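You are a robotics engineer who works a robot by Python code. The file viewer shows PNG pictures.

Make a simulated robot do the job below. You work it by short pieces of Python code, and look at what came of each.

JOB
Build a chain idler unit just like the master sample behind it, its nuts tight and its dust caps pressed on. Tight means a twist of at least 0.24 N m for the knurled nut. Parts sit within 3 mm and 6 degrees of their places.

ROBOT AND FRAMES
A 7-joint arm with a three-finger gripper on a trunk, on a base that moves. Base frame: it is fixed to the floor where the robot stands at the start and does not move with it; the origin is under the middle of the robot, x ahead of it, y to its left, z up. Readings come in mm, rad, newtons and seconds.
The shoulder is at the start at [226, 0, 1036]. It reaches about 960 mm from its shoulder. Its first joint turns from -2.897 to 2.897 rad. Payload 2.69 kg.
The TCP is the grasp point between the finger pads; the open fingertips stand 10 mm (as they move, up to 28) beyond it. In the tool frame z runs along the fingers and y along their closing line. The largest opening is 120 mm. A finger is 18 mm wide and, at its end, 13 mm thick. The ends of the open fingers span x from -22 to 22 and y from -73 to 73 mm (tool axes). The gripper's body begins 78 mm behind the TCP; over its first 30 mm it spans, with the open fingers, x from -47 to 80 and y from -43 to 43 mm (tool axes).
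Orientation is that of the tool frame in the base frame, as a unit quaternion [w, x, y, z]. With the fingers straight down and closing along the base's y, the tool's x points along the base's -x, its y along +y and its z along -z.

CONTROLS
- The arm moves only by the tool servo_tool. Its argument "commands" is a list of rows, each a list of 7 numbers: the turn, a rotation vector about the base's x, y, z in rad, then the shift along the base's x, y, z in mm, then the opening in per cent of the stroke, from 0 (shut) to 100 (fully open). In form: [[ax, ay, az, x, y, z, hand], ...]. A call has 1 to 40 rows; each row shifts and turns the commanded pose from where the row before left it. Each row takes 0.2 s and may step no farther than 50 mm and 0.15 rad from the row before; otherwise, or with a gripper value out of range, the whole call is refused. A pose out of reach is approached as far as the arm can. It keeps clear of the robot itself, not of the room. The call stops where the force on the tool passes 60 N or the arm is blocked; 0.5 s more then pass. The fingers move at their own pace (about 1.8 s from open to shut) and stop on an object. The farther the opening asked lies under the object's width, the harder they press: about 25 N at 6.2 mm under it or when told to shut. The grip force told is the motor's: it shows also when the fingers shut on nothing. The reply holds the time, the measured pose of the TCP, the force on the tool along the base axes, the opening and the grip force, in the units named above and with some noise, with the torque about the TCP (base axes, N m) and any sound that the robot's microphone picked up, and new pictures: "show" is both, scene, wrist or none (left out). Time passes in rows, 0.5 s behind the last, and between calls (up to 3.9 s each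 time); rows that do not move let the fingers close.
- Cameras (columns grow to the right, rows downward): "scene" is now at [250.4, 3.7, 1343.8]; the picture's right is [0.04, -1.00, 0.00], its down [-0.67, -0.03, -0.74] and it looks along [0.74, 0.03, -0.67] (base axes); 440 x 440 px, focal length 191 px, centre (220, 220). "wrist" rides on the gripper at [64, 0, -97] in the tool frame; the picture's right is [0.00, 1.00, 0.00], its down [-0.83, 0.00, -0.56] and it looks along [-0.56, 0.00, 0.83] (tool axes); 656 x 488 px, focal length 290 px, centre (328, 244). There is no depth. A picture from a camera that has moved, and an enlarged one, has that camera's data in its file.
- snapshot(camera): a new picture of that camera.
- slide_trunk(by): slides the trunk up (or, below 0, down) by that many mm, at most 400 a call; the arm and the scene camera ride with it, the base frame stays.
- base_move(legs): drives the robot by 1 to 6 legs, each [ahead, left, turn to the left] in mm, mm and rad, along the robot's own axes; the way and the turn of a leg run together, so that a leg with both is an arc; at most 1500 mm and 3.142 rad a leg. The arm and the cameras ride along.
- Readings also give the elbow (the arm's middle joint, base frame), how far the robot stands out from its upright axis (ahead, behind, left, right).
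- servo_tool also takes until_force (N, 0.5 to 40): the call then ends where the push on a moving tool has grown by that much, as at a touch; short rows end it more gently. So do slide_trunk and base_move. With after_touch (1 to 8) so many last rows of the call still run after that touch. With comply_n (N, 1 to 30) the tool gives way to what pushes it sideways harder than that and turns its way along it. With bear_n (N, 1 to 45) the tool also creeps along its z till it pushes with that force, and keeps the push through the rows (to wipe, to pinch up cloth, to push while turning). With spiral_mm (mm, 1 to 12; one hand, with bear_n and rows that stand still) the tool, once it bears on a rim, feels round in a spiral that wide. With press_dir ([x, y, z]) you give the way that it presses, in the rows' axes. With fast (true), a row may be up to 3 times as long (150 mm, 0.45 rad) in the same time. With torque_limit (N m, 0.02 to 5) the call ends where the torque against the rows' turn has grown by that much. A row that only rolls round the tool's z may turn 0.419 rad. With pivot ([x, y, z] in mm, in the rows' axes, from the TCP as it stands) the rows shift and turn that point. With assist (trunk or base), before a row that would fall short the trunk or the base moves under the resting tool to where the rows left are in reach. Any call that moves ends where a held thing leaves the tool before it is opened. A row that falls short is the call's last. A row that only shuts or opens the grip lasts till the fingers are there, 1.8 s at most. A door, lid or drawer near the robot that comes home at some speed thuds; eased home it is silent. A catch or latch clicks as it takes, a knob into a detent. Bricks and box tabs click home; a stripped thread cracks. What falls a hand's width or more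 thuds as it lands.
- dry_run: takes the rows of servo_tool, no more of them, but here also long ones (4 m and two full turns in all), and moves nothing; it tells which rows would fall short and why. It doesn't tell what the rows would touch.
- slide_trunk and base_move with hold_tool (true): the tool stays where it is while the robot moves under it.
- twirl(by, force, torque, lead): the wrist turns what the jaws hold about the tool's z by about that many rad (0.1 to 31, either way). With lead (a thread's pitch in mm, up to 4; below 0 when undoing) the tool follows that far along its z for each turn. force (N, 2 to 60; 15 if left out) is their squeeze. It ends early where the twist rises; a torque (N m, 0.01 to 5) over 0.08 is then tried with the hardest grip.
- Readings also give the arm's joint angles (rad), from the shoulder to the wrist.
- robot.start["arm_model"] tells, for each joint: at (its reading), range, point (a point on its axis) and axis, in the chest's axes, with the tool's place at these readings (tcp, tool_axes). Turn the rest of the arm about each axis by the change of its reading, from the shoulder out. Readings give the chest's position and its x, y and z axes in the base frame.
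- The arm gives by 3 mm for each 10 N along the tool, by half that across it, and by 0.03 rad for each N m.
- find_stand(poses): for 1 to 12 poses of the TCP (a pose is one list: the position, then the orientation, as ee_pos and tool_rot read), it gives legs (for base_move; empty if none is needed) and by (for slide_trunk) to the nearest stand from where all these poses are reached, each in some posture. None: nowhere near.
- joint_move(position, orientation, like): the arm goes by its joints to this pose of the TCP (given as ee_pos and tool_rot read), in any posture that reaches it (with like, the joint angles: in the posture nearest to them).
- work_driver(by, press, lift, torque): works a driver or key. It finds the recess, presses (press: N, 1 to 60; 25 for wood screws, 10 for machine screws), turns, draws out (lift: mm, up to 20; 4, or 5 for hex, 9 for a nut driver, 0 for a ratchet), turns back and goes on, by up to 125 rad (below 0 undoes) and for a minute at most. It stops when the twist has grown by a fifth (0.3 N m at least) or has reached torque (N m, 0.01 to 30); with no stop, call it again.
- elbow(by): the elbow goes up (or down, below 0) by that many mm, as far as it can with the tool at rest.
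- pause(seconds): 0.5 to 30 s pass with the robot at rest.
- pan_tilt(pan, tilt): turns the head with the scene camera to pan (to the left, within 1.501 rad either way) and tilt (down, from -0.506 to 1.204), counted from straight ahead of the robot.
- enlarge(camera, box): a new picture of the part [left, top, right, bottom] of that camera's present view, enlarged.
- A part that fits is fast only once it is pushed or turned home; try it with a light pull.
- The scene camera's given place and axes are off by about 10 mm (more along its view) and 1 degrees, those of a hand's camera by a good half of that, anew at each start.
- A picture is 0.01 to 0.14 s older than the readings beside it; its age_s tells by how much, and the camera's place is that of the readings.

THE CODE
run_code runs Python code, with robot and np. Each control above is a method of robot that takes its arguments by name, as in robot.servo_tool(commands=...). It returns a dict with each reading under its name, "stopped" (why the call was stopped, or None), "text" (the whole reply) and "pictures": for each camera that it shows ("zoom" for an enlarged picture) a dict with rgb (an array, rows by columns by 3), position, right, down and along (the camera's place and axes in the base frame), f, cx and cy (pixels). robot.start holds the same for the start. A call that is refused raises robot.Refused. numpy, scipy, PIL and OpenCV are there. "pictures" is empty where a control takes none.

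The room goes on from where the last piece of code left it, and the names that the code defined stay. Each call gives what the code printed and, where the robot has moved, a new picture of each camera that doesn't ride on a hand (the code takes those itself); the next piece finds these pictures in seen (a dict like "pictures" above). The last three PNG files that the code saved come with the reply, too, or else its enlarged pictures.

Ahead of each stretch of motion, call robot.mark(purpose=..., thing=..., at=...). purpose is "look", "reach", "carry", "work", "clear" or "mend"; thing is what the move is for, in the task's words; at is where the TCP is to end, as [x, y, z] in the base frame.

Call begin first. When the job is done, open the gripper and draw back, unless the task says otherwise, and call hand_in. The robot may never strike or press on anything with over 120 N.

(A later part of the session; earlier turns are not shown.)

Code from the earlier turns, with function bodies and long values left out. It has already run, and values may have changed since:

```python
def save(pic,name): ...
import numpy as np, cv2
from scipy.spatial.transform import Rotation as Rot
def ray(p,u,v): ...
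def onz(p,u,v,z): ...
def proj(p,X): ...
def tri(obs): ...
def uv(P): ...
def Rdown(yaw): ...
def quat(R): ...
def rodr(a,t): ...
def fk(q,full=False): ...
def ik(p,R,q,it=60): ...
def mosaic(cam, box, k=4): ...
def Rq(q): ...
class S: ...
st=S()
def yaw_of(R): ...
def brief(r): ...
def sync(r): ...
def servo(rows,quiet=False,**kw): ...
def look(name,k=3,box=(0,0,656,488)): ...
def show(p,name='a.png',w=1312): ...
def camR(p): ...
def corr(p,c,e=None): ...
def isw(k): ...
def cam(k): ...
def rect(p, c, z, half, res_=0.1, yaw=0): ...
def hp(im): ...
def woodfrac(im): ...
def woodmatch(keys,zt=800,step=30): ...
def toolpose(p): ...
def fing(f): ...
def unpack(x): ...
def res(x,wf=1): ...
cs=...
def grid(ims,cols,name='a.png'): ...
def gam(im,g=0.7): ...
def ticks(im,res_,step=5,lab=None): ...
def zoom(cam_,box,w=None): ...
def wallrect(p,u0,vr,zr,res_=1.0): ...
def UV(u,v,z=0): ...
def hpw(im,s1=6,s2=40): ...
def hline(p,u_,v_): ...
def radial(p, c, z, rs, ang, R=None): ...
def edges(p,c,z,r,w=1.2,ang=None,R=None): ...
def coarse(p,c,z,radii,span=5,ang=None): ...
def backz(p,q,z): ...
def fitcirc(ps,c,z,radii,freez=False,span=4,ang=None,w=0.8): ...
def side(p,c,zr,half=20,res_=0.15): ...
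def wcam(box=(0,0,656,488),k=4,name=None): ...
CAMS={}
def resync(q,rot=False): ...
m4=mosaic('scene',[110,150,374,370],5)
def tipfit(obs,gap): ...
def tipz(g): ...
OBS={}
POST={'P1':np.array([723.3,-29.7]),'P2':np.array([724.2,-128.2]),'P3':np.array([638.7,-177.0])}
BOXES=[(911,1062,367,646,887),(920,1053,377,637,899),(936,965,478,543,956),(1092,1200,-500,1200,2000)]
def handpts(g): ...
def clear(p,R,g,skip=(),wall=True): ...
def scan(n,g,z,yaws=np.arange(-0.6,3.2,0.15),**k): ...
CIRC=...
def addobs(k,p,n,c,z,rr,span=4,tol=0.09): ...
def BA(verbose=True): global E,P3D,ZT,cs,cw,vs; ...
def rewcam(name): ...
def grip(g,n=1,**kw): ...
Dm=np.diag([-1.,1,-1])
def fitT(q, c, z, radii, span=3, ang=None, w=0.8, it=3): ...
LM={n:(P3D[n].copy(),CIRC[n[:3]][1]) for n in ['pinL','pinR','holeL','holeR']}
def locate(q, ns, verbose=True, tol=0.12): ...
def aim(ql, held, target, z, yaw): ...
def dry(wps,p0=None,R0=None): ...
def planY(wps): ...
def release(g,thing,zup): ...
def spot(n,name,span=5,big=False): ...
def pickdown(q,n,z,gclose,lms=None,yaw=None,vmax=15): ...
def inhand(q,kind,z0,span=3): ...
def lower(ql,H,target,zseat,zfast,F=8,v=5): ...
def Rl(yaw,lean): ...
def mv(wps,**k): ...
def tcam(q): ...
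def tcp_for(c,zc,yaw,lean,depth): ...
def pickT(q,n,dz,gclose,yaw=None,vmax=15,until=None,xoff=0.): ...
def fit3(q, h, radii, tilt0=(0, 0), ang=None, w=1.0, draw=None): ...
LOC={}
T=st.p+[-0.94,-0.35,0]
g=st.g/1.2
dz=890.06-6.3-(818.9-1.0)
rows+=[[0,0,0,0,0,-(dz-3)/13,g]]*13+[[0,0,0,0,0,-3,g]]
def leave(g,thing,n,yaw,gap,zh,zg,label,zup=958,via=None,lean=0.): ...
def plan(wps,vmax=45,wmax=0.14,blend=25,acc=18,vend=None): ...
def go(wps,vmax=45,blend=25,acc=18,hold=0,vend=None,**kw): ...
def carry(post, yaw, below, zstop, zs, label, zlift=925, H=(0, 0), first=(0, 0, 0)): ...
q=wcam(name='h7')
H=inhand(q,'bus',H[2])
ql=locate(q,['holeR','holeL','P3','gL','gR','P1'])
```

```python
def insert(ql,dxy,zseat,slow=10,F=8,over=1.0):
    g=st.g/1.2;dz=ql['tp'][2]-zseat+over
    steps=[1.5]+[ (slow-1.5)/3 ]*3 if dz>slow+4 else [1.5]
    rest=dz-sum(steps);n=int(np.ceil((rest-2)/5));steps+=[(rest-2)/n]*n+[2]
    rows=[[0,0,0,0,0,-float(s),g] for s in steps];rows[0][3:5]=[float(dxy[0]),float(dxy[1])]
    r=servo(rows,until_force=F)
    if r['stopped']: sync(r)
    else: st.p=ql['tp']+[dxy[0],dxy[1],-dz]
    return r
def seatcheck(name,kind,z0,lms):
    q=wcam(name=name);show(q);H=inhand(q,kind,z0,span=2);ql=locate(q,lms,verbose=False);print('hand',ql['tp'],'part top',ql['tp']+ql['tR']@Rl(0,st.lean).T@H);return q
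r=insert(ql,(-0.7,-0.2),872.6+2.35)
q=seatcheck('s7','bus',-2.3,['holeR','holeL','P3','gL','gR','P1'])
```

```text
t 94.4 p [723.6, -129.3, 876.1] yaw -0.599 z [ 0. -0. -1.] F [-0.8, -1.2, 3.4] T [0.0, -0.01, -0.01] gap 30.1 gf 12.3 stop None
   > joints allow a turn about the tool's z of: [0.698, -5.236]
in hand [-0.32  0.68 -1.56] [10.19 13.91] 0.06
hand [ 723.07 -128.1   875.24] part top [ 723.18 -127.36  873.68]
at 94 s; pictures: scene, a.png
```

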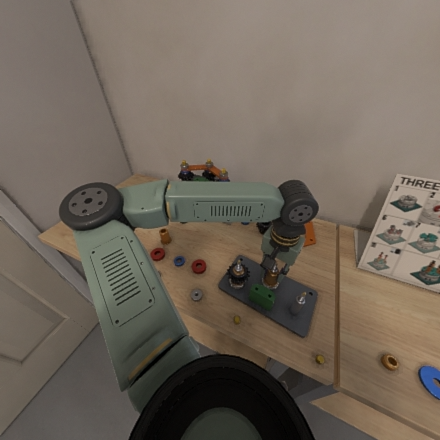

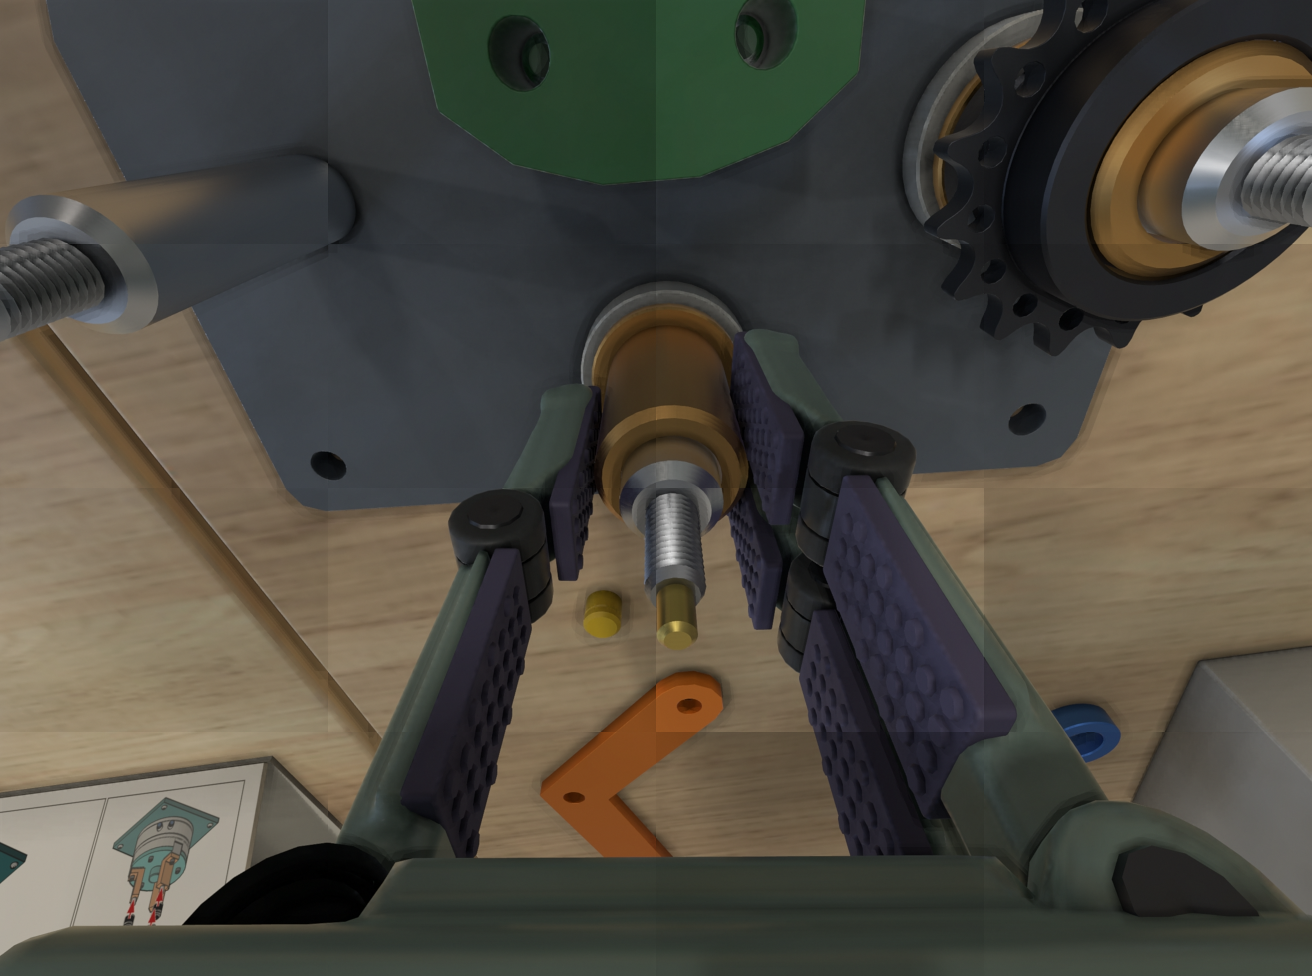

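```python
LM.pop('bushC',None)
OBS['sprC']=(949.5,-139.2,34,845.5)
scan('sprC',62,862,np.arange(-0.9,0.7,0.3))
r=leave(46,'second bushing on the middle post','sprC',-0.5,62,886,862,'second sprocket')
q,c,ok=spot('sprC','a8');show(q)
```

```text
sprC [(-0.9, 33.9, 'blueC'), (-0.6, 36.1, 'blueC'), (-0.3, 33.7, 'blueC'), (-0.0, 33.7, 'blueC'), (0.3, 39.4, 'blueC'), (0.6, 48.6, 'blueC')]
t 98.4 p [950.9, -139.4, 887.0] yaw -0.503 z [-0.  0. -1.] F [0.0, 0.5, 0.0] T [0.01, 0.01, -0.01] gap 61.7 gf 0.1 stop None
   > joints allow a turn about the tool's z of: [0.349, -5.76]
   err [ 1.4 -0.2  1. ] q [-0.494, 1.737, 1.532, 1.477, 1.405, 1.627, 2.658] elbow [726.8, 138.2, 1095.4]
spot sprC [ 949.54 -139.99  844.9 ] [23.17 16.27] 0.051 moved [ 0.04 -0.79] rel [ -0.88  -0.68 -41.13] tilt [-5.8   1.55] OK
at 98 s; pictures: scene, a.png
```

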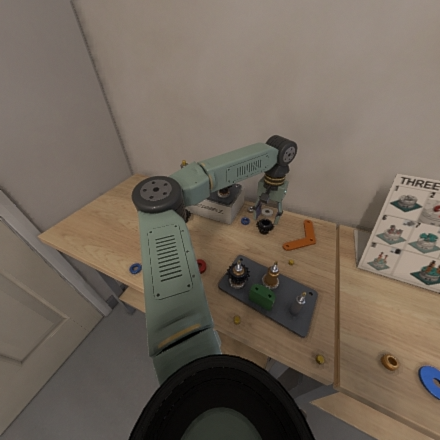

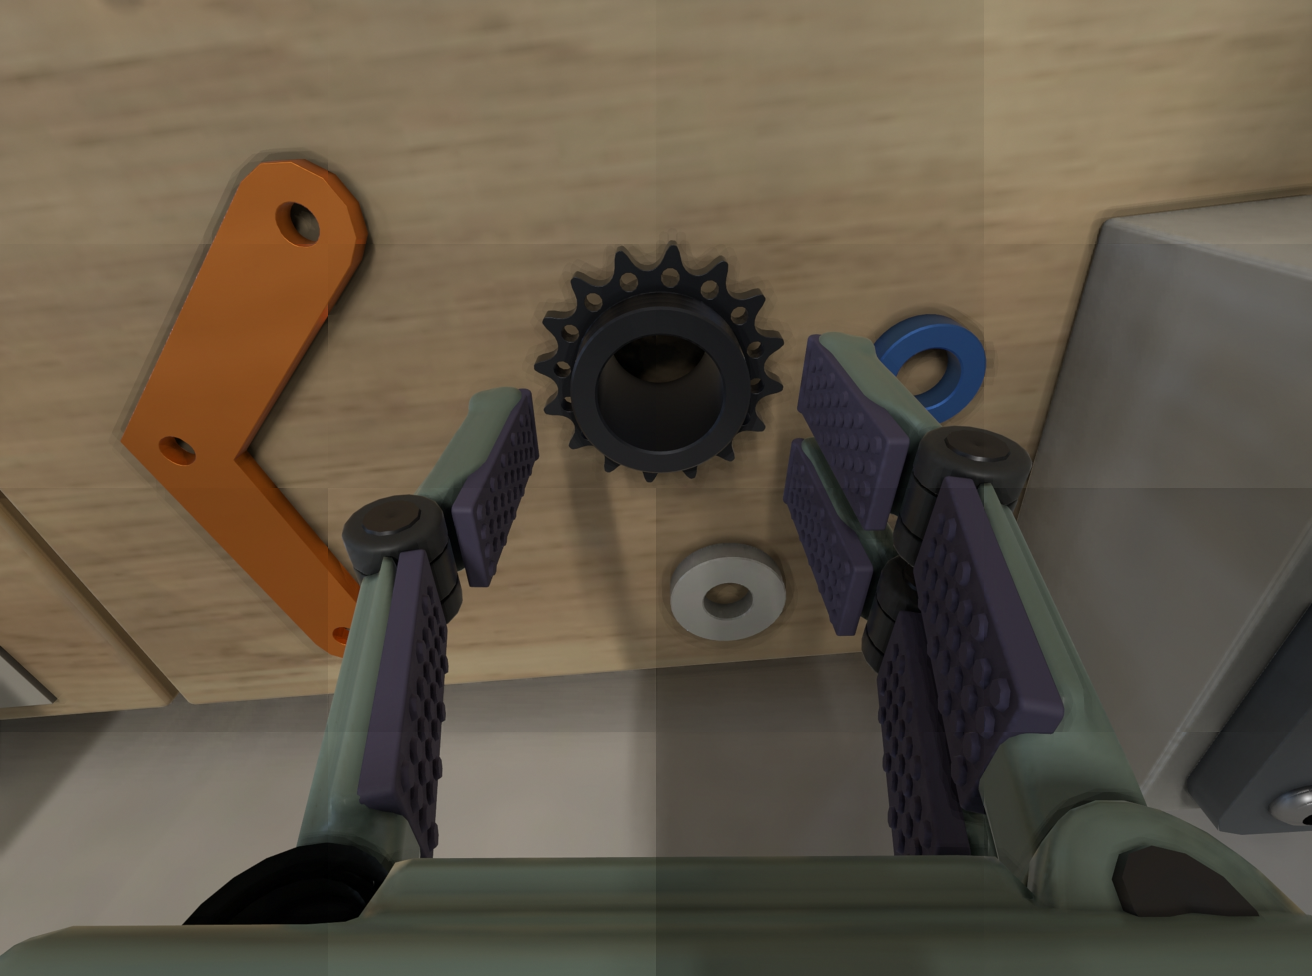

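```python
a7=rewcam('a7');a8=q;c4=corr(m4,cs)
pp=[a7,a8,LOC['h6'],LOC['h5'],c4]
ims=[]
for u0 in (1095,1125):
    for p in pp:
        im=wallrect(p,u0,(-140,20),(770,900),0.62);g_=im.astype(float).mean(2);m_=np.median(g_[:120])
        ims.append(np.clip((im.astype(float)/max(m_,1)-1)*330+140,0,255).astype(np.uint8))
grid(ims,5)
```

```text
at 98 s; pictures: a.png
```

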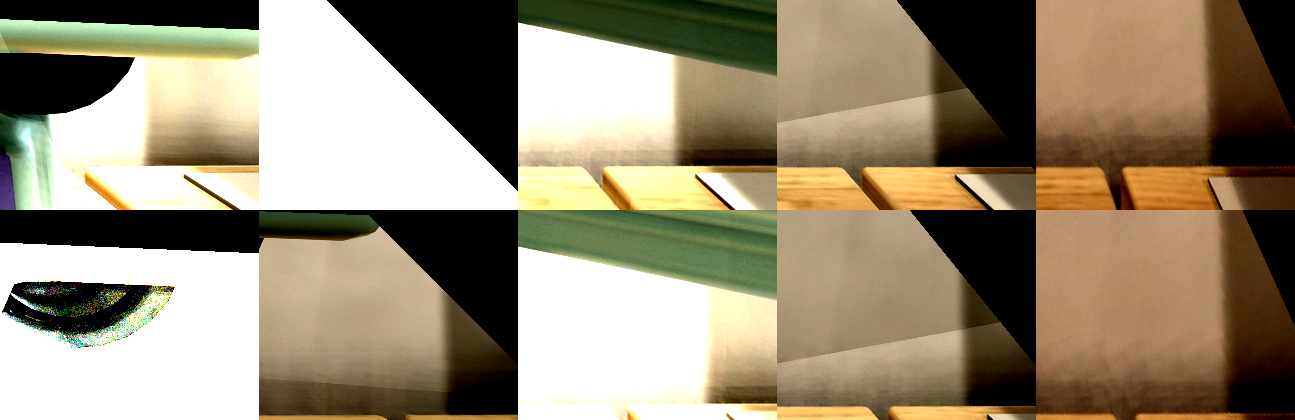

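```python
BOXES[3]=(1120,1200,-500,1200,2000)
OBS['bushP2']=(*POST['P2'],16,872.6)
c,r=pickT(q,'sprC',17.3,39)
q=wcam(box=(164,122,492,366),name='g8');H=inhand(q,'spr',-17.3)
r=carry('P2',-0.55,47.5-H[2],888,888,'second sprocket onto the middle post',zlift=935,H=H)
q=wcam(name='h8');show(q);H=inhand(q,'spr',H[2]);ql=locate(q,['holeR','holeL','P3','gL','gR','P1'])
print('bore at',ql['tp']+ql['tR']@Dm@H,POST['P2'],fit3(q,H,CIRC['spr'][1]))
```

```text
hand [ 950.66 -138.75  885.04] z by size 884.53 part [ 949.37 -139.23  844.9 ] rel [ -1.29  -0.47 -40.14] 0.068
t 99.3 p [947.5, -140.5, 862.4] yaw -0.504 z [ 0.  0. -1.] F [-0.1, -0.3, -0.4] T [0.0, -0.02, 0.01] gap 61.7 gf 0.1 stop None
   > joints allow a turn about the tool's z of: [0.349, -5.76]
   err [-1.87 -1.27  0.2 ] q [-0.504, 1.71, 1.559, 1.511, 1.436, 1.59, 2.639] elbow [724.6, 146.0, 1086.8]
t 100.5 p [947.5, -140.4, 862.6] yaw -0.497 z [ 0.01  0.   -1.  ] F [0.1, 0.3, 0.6] T [0.0, 0.0, -0.01] gap 45.4 gf 24.9 stop None
   > mean force: [0.2, -0.09, 0.27]
   > joints allow a turn about the tool's z of: [0.349, -5.76]
in hand [  0.9    0.15 -17.99] [22.95 16.11] 0.058
t 103.7 p [720.5, -128.3, 954.9] yaw -0.553 z [ 0.  0. -1.] F [0.4, -0.6, -3.2] T [0.01, 0.02, -0.03] gap 45.4 gf 24.8 stop None
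   > joints allow a turn about the tool's z of: [0.873, -5.236]
   err [-2.65 -0.64  1.41] q [-0.803, 1.868, 1.248, 2.225, 1.141, 1.634, 2.215] elbow [655.5, 224.1, 1151.1]
in hand [  0.98   0.18 -18.06] [22.96 16.14] 0.051
   holeR [ 0.54 -0.72] [5.48] 0.033 
   holeL [ 0.   -0.89] [5.51] 0.044 
   P3 [ 0.66 -0.73] [9.97] 0.019 
   gL [ 0.92 -0.63] [4.49] 0.062 
   gR [ 0.85 -0.93] [4.46] 0.061 
   P1 [ 0.35 -0.96] [10.] 0.023 
   pose [ 721.19 -127.8   954.53] shift [-0.73  0.72  0.38] tilt [1.72 1.08] yaw -0.5482 res 2.62
bore at [ 722.15 -128.13  936.46] [ 723.99 -128.  ] (array([  0.81,   0.19, -17.73,  -0.  ,   0.01]), 0.02783232154064308)
at 104 s; pictures: scene, a.png
```

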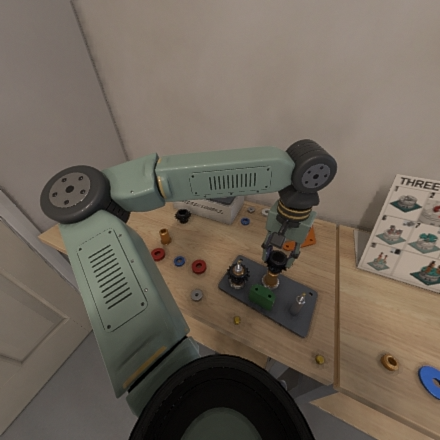

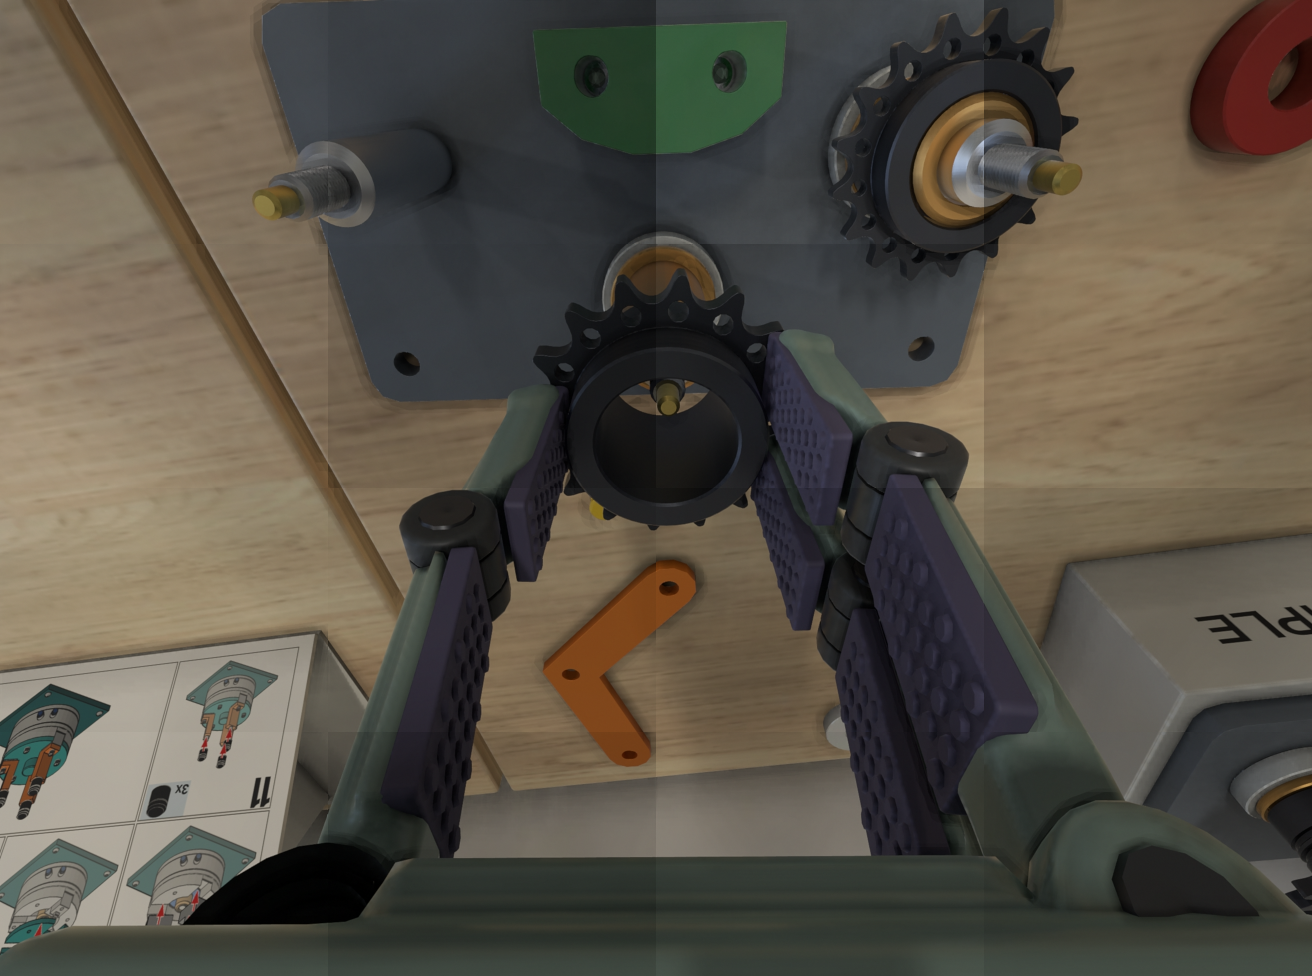

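```python
def insert(ql,dxy,zseat,pre=3,slow=7,F=8,over=1.0,show_=False):
    g=st.g/1.2;dz=ql['tp'][2]-zseat+over
    n=int(np.ceil(pre/4));steps=[pre/n]*n
    slow=min(slow,dz-pre-1.5);n=int(np.ceil(slow/2.5));steps+=[slow/n]*n
    rest=dz-sum(steps)-1.5
    if rest>0.01: n=int(np.ceil(rest/5));steps+=[rest/n]*n
    steps+=[1.5]
    rows=[[0,0,0,0,0,-float(s),g] for s in steps];rows[0][3:5]=[float(dxy[0]),float(dxy[1])]
    r=servo(rows,until_force=F)
    if r['stopped']: sync(r)
    else: st.p=ql['tp']+[dxy[0],dxy[1],-dz]
    return r
r=insert(ql,(1.9,0.1),869.9+18.0,pre=14,F=11)
q=seatcheck('s8','spr',-18,['holeR','holeL','P3','gL','gR','P1'])
```

```text
t 107.6 p [723.8, -129.9, 889.2] yaw -0.553 z [ 0.  0. -1.] F [-1.1, 0.7, 0.9] T [-0.01, 0.03, 0.0] gap 45.4 gf 24.3 stop None
   > joints allow a turn about the tool's z of: [0.873, -5.236]
in hand [  1.02   0.27 -18.26] [22.95 16.08] 0.09
hand [ 723.44 -127.77  889.18] part top [ 724.53 -128.04  870.93]
at 108 s; pictures: scene, a.png
```

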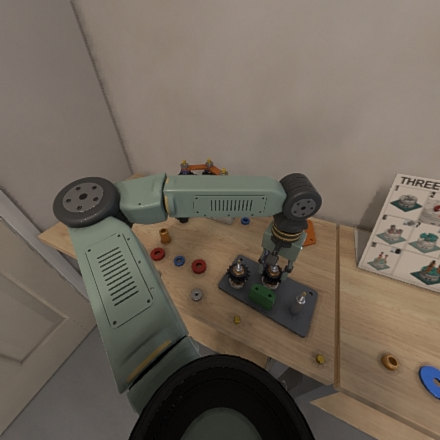

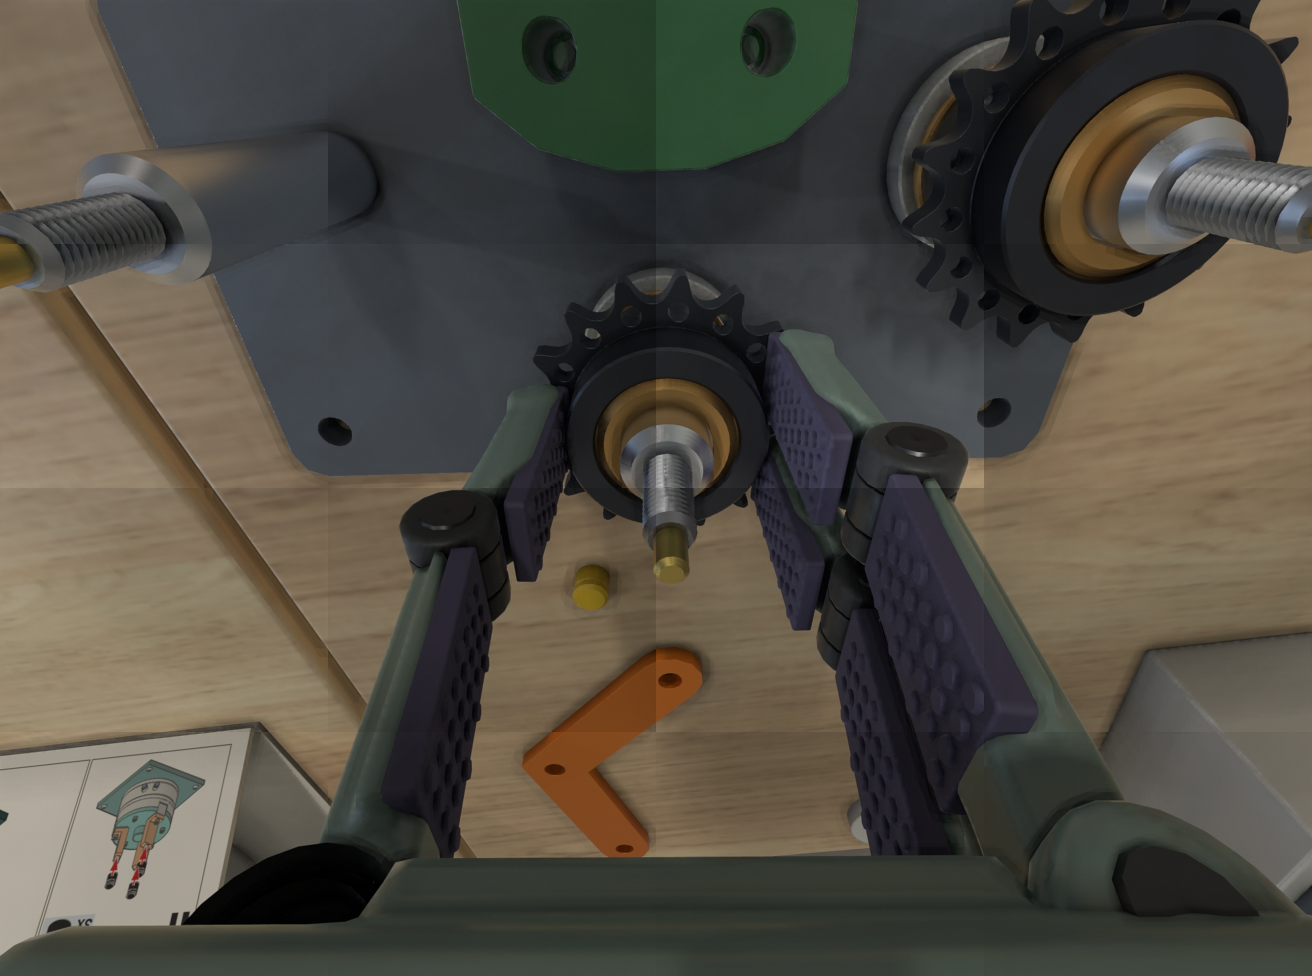

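```python
OBS.pop('bushP2');OBS['sprP2']=(*POST['P2'],35,858);OBS['colP2']=(*POST['P2'],23,872.6)
OBS['washC']=(1060.2,-166.1,24,807.3)
scan('washC',58,827.3,np.arange(-0.6,0.7,0.15))
scan('P3',56,840,np.arange(-1.2,1.0,0.2))
dry([([724,-128,958],None),([1045,-165,905],-0.15),([1060,-166,850],None),([1060,-166,827],None),([1050,-166,925],None),([980,-168,975],None)])
```

```text
washC [(-0.6, 6.6, 'nutC'), (-0.45, 9.4, 'nutC'), (-0.3, 11.0, 'nutC'), (-0.15, 11.1, 'nutC'), (0.0, 9.6, 'nutC'), (0.15, 6.7, 'nutC'), (0.3, 5.9, 'nutC'), (0.45, 6.2, 'box3'), (0.6, 7.6, 'box3')]
P3 [(-1.2, 12.3, 'sprP2'), (-1.0, 8.4, 'green2'), (-0.8, 0.5, 'green2'), (-0.6, 0.1, 'green2'), (-0.4, 3.8, 'green2'), (-0.2, 4.5, 'green2'), (-0.0, 2.5, 'green2'), (0.2, -0.9, 'green2'), (0.4, 3.5, 'green2'), (0.6, 12.8, 'green2'), (0.8, 21.0, 'green2')]
every row is in reach
at 108 s; pictures: scene
```

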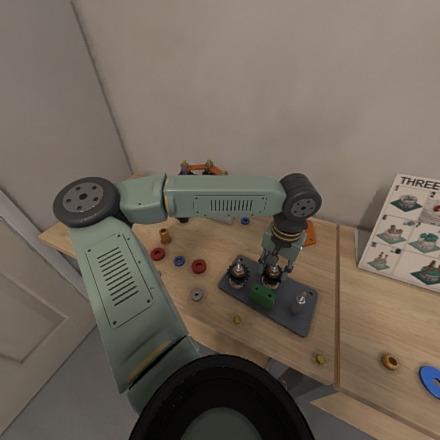

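```python
r=leave(58,'second sprocket on the middle post','washC',-0.2,58,850,827,'third washer')
q,c,ok=spot('washC','a9');show(q)
```

```text
t 111.7 p [1061.4, -166.2, 851.1] yaw -0.200 z [ 0.01 -0.   -1.  ] F [-0.1, 0.8, 0.6] T [-0.03, 0.01, -0.02] gap 58.2 gf 0.1 stop None
   > joints allow a turn about the tool's z of: [0.175, -5.76]
   err [ 1.2 -0.1  1.1] q [-0.166, 1.682, 1.637, 0.836, 1.445, 1.59, 2.681] elbow [753.0, 23.3, 1075.4]
spot washC [1060.91 -167.49  806.8 ] [24.19 10.33] 0.022 moved [ 0.71 -1.39] rel [ -0.98  -0.17 -45.46] tilt [ 6.59 -3.83] OK
at 112 s; pictures: scene, a.png
```

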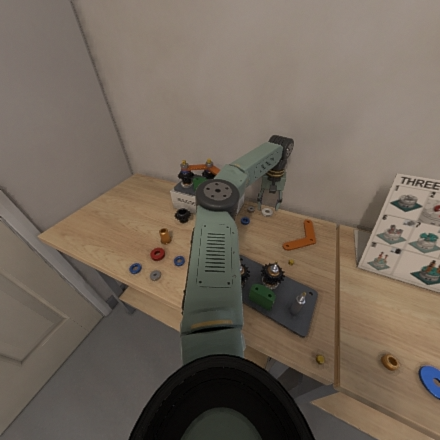

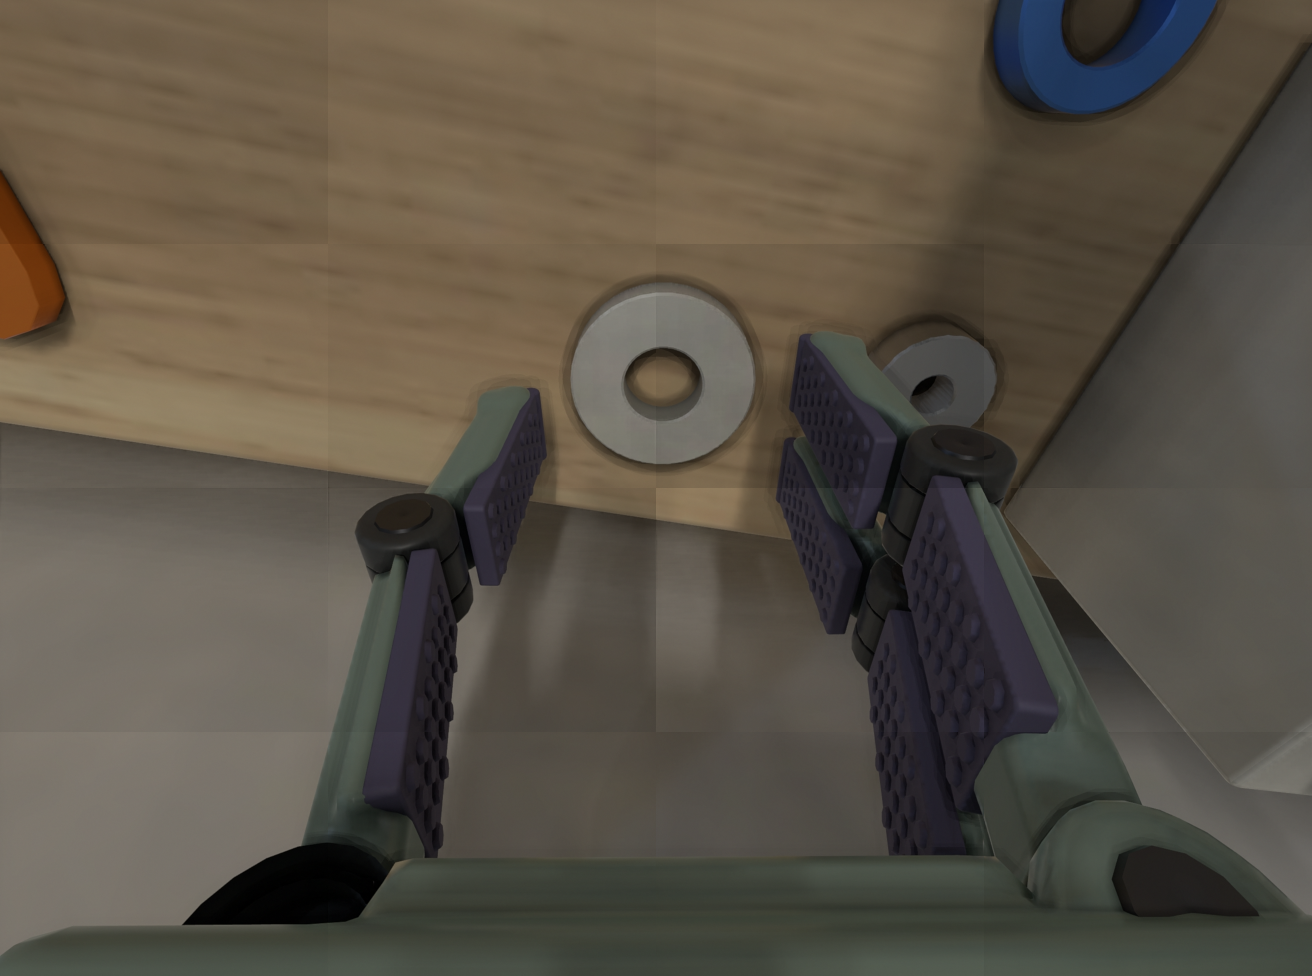

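```python
scan('P3',56,840,np.arange(0.6,2.0,0.2))
c,r=pickT(q,'washC',20.5,41,vmax=5,until=6)
if not r['stopped']:
    q=wcam(box=(164,122,492,366),name='g9');H=inhand(q,'was',-20.5)
    r=carry('P3',1.05,9.4-H[2],889,840,'third washer onto the right post',zlift=880,H=H,first=(-8,2,0))
    q=wcam(name='h9');show(q);x,e=fit3(q,H,CIRC['was'][1]);print(x[:3],x[3:]*1000,e);ql=locate(q,['holeR','holeL','P2','gL','gR','P1','tP3'])
    print('bore at',ql['tp']+ql['tR']@Dm@x[:3],POST['P3'])
```

```text
P3 [(0.6, 12.8, 'green2'), (0.8, 21.0, 'green2'), (1.0, 27.5, 'green2'), (1.2, 25.4, 'P2'), (1.4, 22.8, 'sprP2'), (1.6, 16.0, 'sprP2'), (1.8, 12.5, 'sprP2')]
hand [1061.65 -166.16  851.52] z by size 851.58 part [1060.34 -166.28  806.8 ] rel [ -1.31  -0.12 -44.72] 0.044
t 113.0 p [1060.6, -166.6, 826.5] yaw -0.200 z [-0.    0.01 -1.  ] F [0.1, 0.2, 0.4] T [-0.01, 0.02, -0.01] gap 58.2 gf 0.0 stop None
   > joints allow a turn about the tool's z of: [0.175, -5.76]
   err [ 0.26 -0.32 -0.8 ] q [-0.162, 1.651, 1.655, 0.838, 1.459, 1.567, 2.676] elbow [756.7, 27.0, 1061.6]
t 114.3 p [1060.1, -165.8, 828.7] yaw -0.200 z [-0.  0. -1.] F [-0.2, 0.8, 2.2] T [0.0, 0.03, 0.0] gap 46.2 gf 14.3 stop None
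   > mean force: [-0.04, -0.49, 1.59]
   > joints allow a turn about the tool's z of: [0.175, -5.76]
in hand [ -0.13   0.79 -21.34] [24.03 10.28] 0.027
t 118.5 p [638.7, -178.8, 919.3] yaw 1.044 z [-0. -0. -1.] F [-0.3, 0.8, 0.0] T [0.01, 0.0, 0.01] gap 46.2 gf 14.7 stop None
   > joints allow a turn about the tool's z of: [2.793, -3.316]
   err [-0.62 -1.6  -0.44] q [-0.634, 1.841, 1.269, 2.407, 1.166, 1.56, 0.286] elbow [692.3, 177.9, 1141.5]
[ -0.32   0.82 -21.4 ] [-11.61 -17.83] 0.0962736652987779
   holeR [-1.12  0.35] [5.56] 0.066 
   holeL [-1.54  1.14] [5.25] 0.09 
   P2 [-1.    0.93] [10.1] 0.026 
   gL [-0.99  0.97] [4.4] 0.052 
   gR [-0.94  0.92] [4.41] 0.041 
   P1 [-1.35  1.03] [10.12] 0.044 
   tP3 [-1.12  0.89] [2.19] 0.052 
   pose [ 638.63 -178.65  917.4 ] shift [ 1.24 -0.56 -0.51] tilt [-2.57 -2.41] yaw 1.0500 res 1.88
bore at [ 637.71 -178.57  896.  ] [ 638.57 -176.92]
at 119 s; pictures: scene, a.png
```

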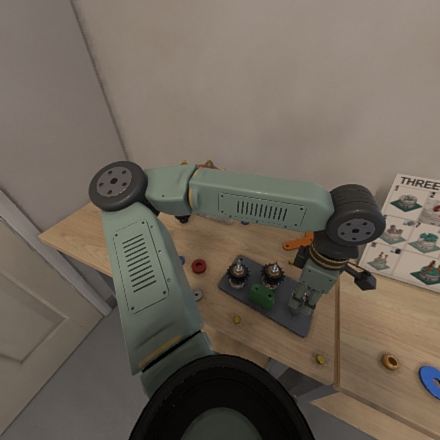

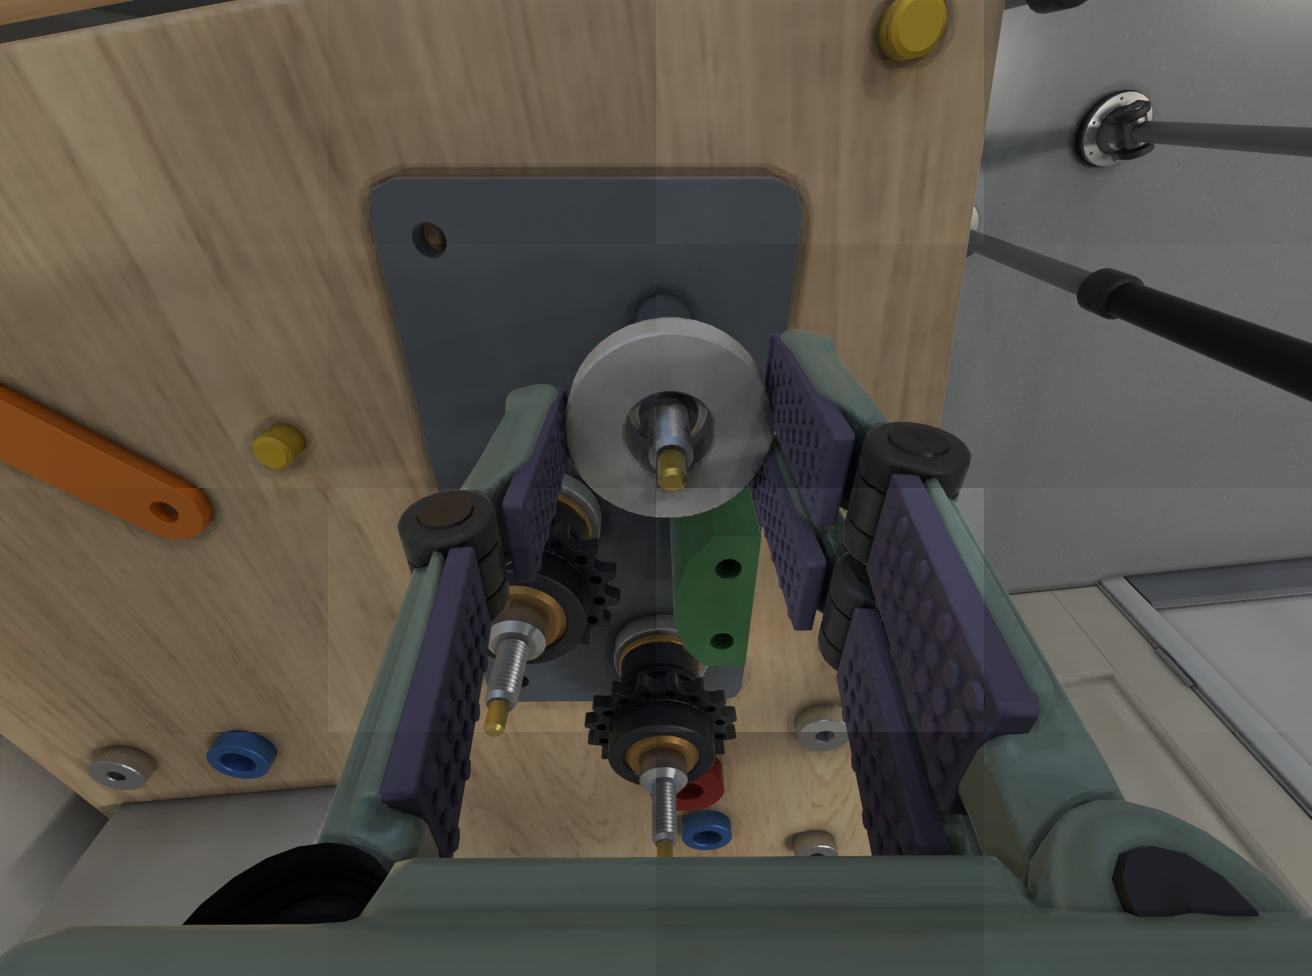

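```python
r=insert(ql,(0.75,1.55),818.9+21.35,pre=3,slow=7)
q=seatcheck('s9','was',-21.3,['holeR','P2','gL','gR','P3'])
```

```text
t 122.7 p [638.8, -176.9, 840.4] yaw 1.047 z [-0.01 -0.   -1.  ] F [0.8, -0.1, 0.2] T [-0.03, 0.0, -0.02] gap 46.2 gf 14.4 stop None
   > joints allow a turn about the tool's z of: [2.793, -3.316]
in hand [ -0.22   0.78 -21.2 ] [24.03 10.64] 0.065
hand [ 639.45 -176.47  840.31] part top [ 638.59 -176.34  819.11]
at 123 s; pictures: scene, a.png
```

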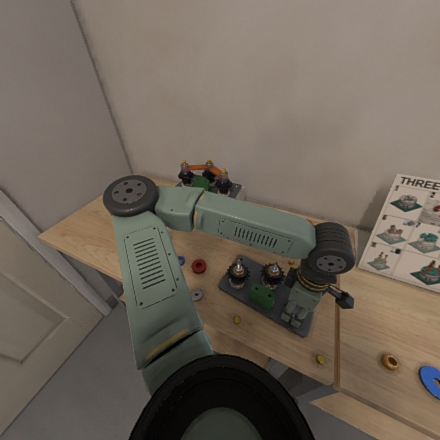

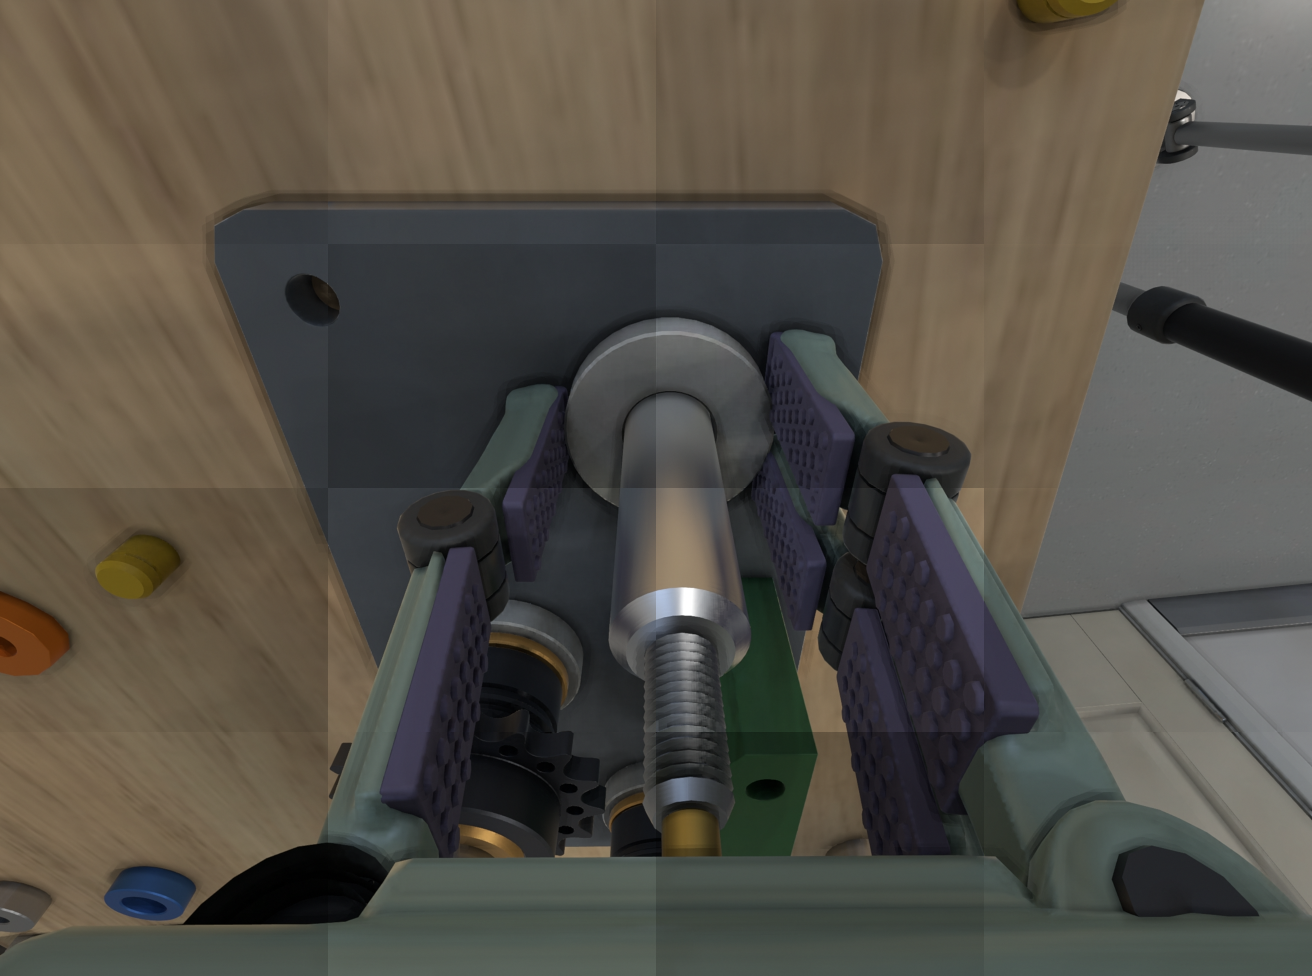

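```python
OBS['washP3']=(*POST['P3'],24,819.4)
scan('bushA',46,854,np.arange(0.4,1.9,0.3));scan('sprA',60,862,np.arange(-0.5,0.8,0.1))
r=leave(56,'third washer on the right post','bushA',1.2,46,890,854,'third bronze bushing',zup=968)
q,c,ok=spot('bushA','a10');show(q)
```

```text
bushA [(0.4, 19.7, 'redA'), (0.7, 14.6, 'redA'), (1.0, 14.3, 'redA'), (1.3, 16.9, 'redA'), (1.6, 16.5, 'redA')]
sprA [(-0.5, 23.3, 'box0'), (-0.4, 27.5, 'mLs'), (-0.3, 26.0, 'box2'), (-0.2, 22.4, 'box2'), (-0.1, 19.3, 'box2'), (-0.0, 16.9, 'box2'), (0.1, 15.0, 'box2'), (0.2, 14.6, 'box0'), (0.3, 11.1, 'box0'), (0.4, 8.0, 'box0'), (0.5, 5.4, 'box0'), (0.6, 3.2, 'box0'), (0.7, 1.5, 'box0')]
t 127.2 p [891.0, 232.2, 890.8] yaw 1.198 z [-0.01  0.   -1.  ] F [0.4, 0.4, -0.3] T [0.02, -0.04, 0.01] gap 46.3 gf 0.0 stop None
   > joints allow a turn about the tool's z of: [1.396, -4.712]
   err [ 1.79 -0.75  0.8 ] q [-1.237, 1.712, 1.477, 1.588, 1.426, 1.669, 1.583] elbow [545.1, 326.3, 1090.1]
spot bushA [888.49 232.72 850.5 ] [10.16 13.97] 0.024 moved [-0.73 -0.23] rel [ -2.23  -1.08 -38.5 ] tilt [-4.38 -0.06] OK
at 127 s; pictures: scene, a.png
```

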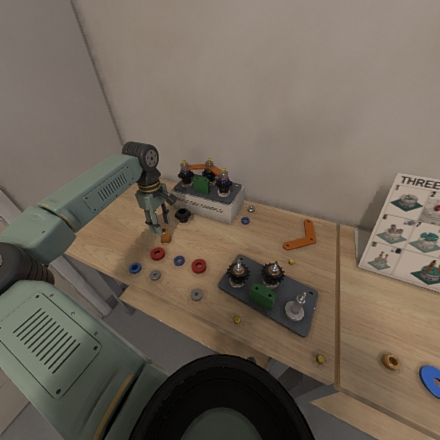

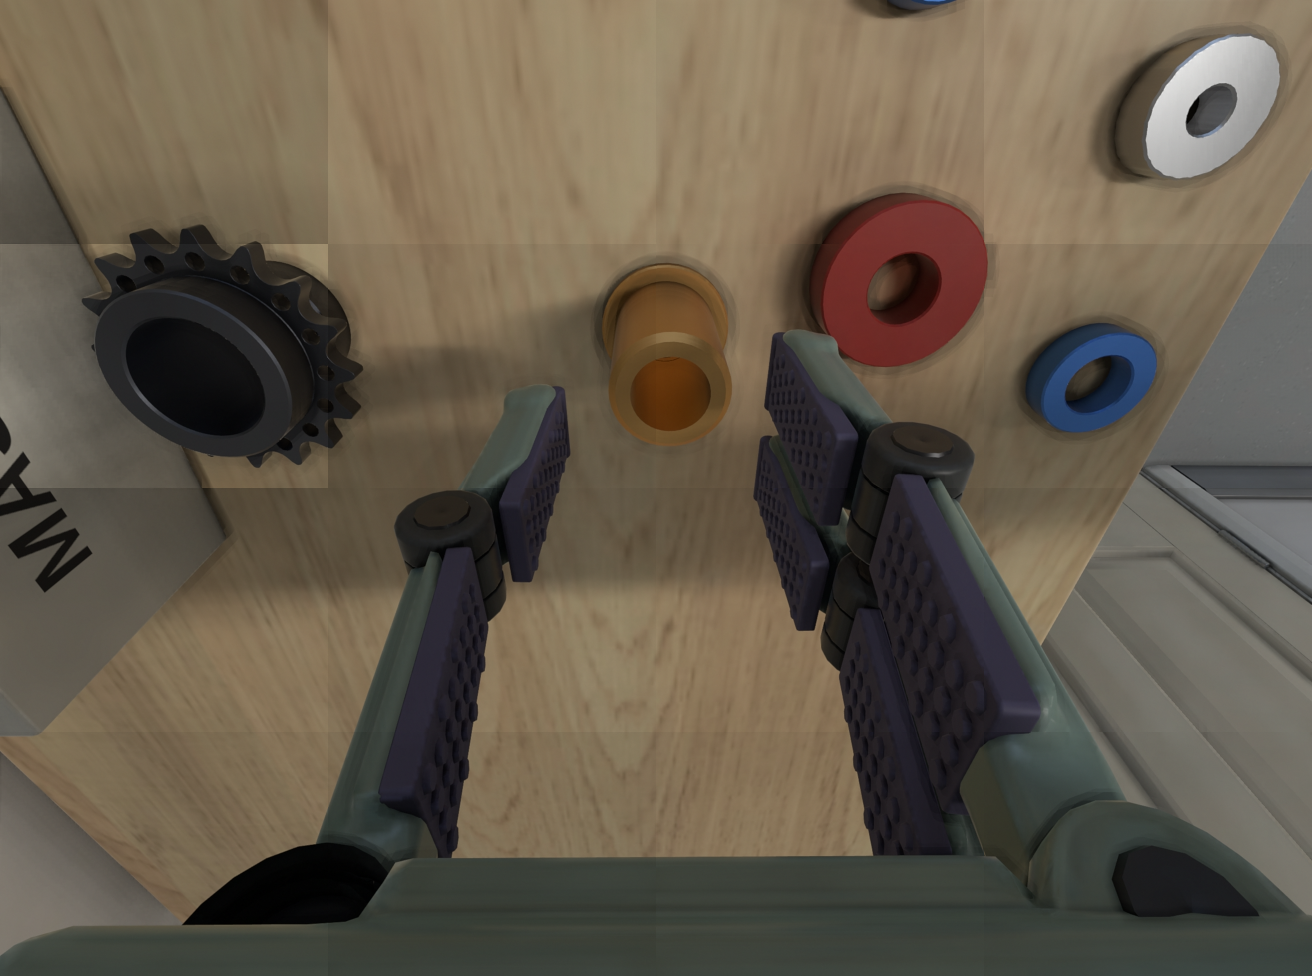

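```python
for n in ['sprA','blueA','nutA']:
    z_,rr=CIRC[n[:3]];c_,r_,e=fitcirc([q],OBS[n][:2],z_,rr,span=5);print(n,c_,r_,e);OBS[n]=(c_[0],c_[1],*OBS[n][2:])
c,r=pickT(q,'bushA',3.8,26.5)
q=wcam(box=(164,122,492,366),name='g10');H=inhand(q,'bus',-3.5)
r=carry('P3',0.7,53.2-H[2],889,876,'third bronze bushing onto the right post',zlift=920,H=H)
q=wcam(name='h10');show(q);H=inhand(q,'bus',H[2]);ql=locate(q,['holeR','P2','gL','gR','P1'])
print('bore at',ql['tp']+ql['tR']@Dm@H,POST['P3'],'tilt at grasp',CAMS['g10']['tR'][:2,2]*1000)
```

```text
sprA [1000.89  187.12  844.9 ] [22.98 16.09] 0.038966417863509406
blueA [760.51 299.83 807.8 ] [17.81 10.16] 0.025887249782369892
nutA [736.97 226.83 808.65] [15.67  5.45] 0.10614386985026059
hand [890.86 233.6  889.6 ] z by size 889.54 part [888.7  232.77 850.5 ] rel [ -2.16  -0.83 -39.1 ] 0.018
t 128.3 p [886.7, 233.3, 856.0] yaw 1.198 z [-0. -0. -1.] F [0.0, 0.3, -0.1] T [0.01, 0.01, 0.0] gap 46.3 gf 0.1 stop None
   > joints allow a turn about the tool's z of: [1.396, -4.712]
   err [-2.    0.53  1.7 ] q [-1.25, 1.67, 1.52, 1.621, 1.468, 1.623, 1.571] elbow [543.1, 331.0, 1068.5]
t 129.4 p [887.4, 234.3, 857.0] yaw 1.198 z [ 0.  0. -1.] F [-0.3, 0.5, 2.0] T [0.02, 0.0, -0.03] gap 30.3 gf 14.6 stop None
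   > mean force: [-0.06, 0.33, 0.72]
   > joints allow a turn about the tool's z of: [1.396, -4.712]
in hand [-0.24 -0.07 -5.1 ] [10.2  14.08] 0.05
t 133.7 p [636.9, -177.8, 950.2] yaw 0.698 z [ 0. -0. -1.] F [-0.5, -0.5, -3.1] T [-0.01, 0.01, -0.02] gap 29.4 gf 12.4 stop None
   > joints allow a turn about the tool's z of: [2.443, -3.665]
   err [-1.82 -1.08  2.9 ] q [-0.66, 1.911, 1.192, 2.375, 1.068, 1.569, 0.667] elbow [678.8, 181.4, 1167.6]
in hand [-0.48 -0.1  -5.71] [10.2  14.04] 0.05
   holeR [-1.36  1.07] [5.53] 0.048 
   P2 [-1.66  0.78] [10.03] 0.026 
   gL [-1.27 -3.35] [4.09] 0.207 SKIP
   gR [-2.52  3.  ] [4.56] 0.183 SKIP
   P1 [-1.98  0.33] [10.1] 0.036 
   pose [ 637.1  -176.79  948.03] shift [ 1.19 -0.99  0.52] tilt [ 2.11 -1.58] yaw 0.7019 res 0.5
bore at [ 636.81 -177.18  942.32] [ 638.57 -176.92] tilt at grasp [2.27 2.48]
at 134 s; pictures: scene, a.png
```

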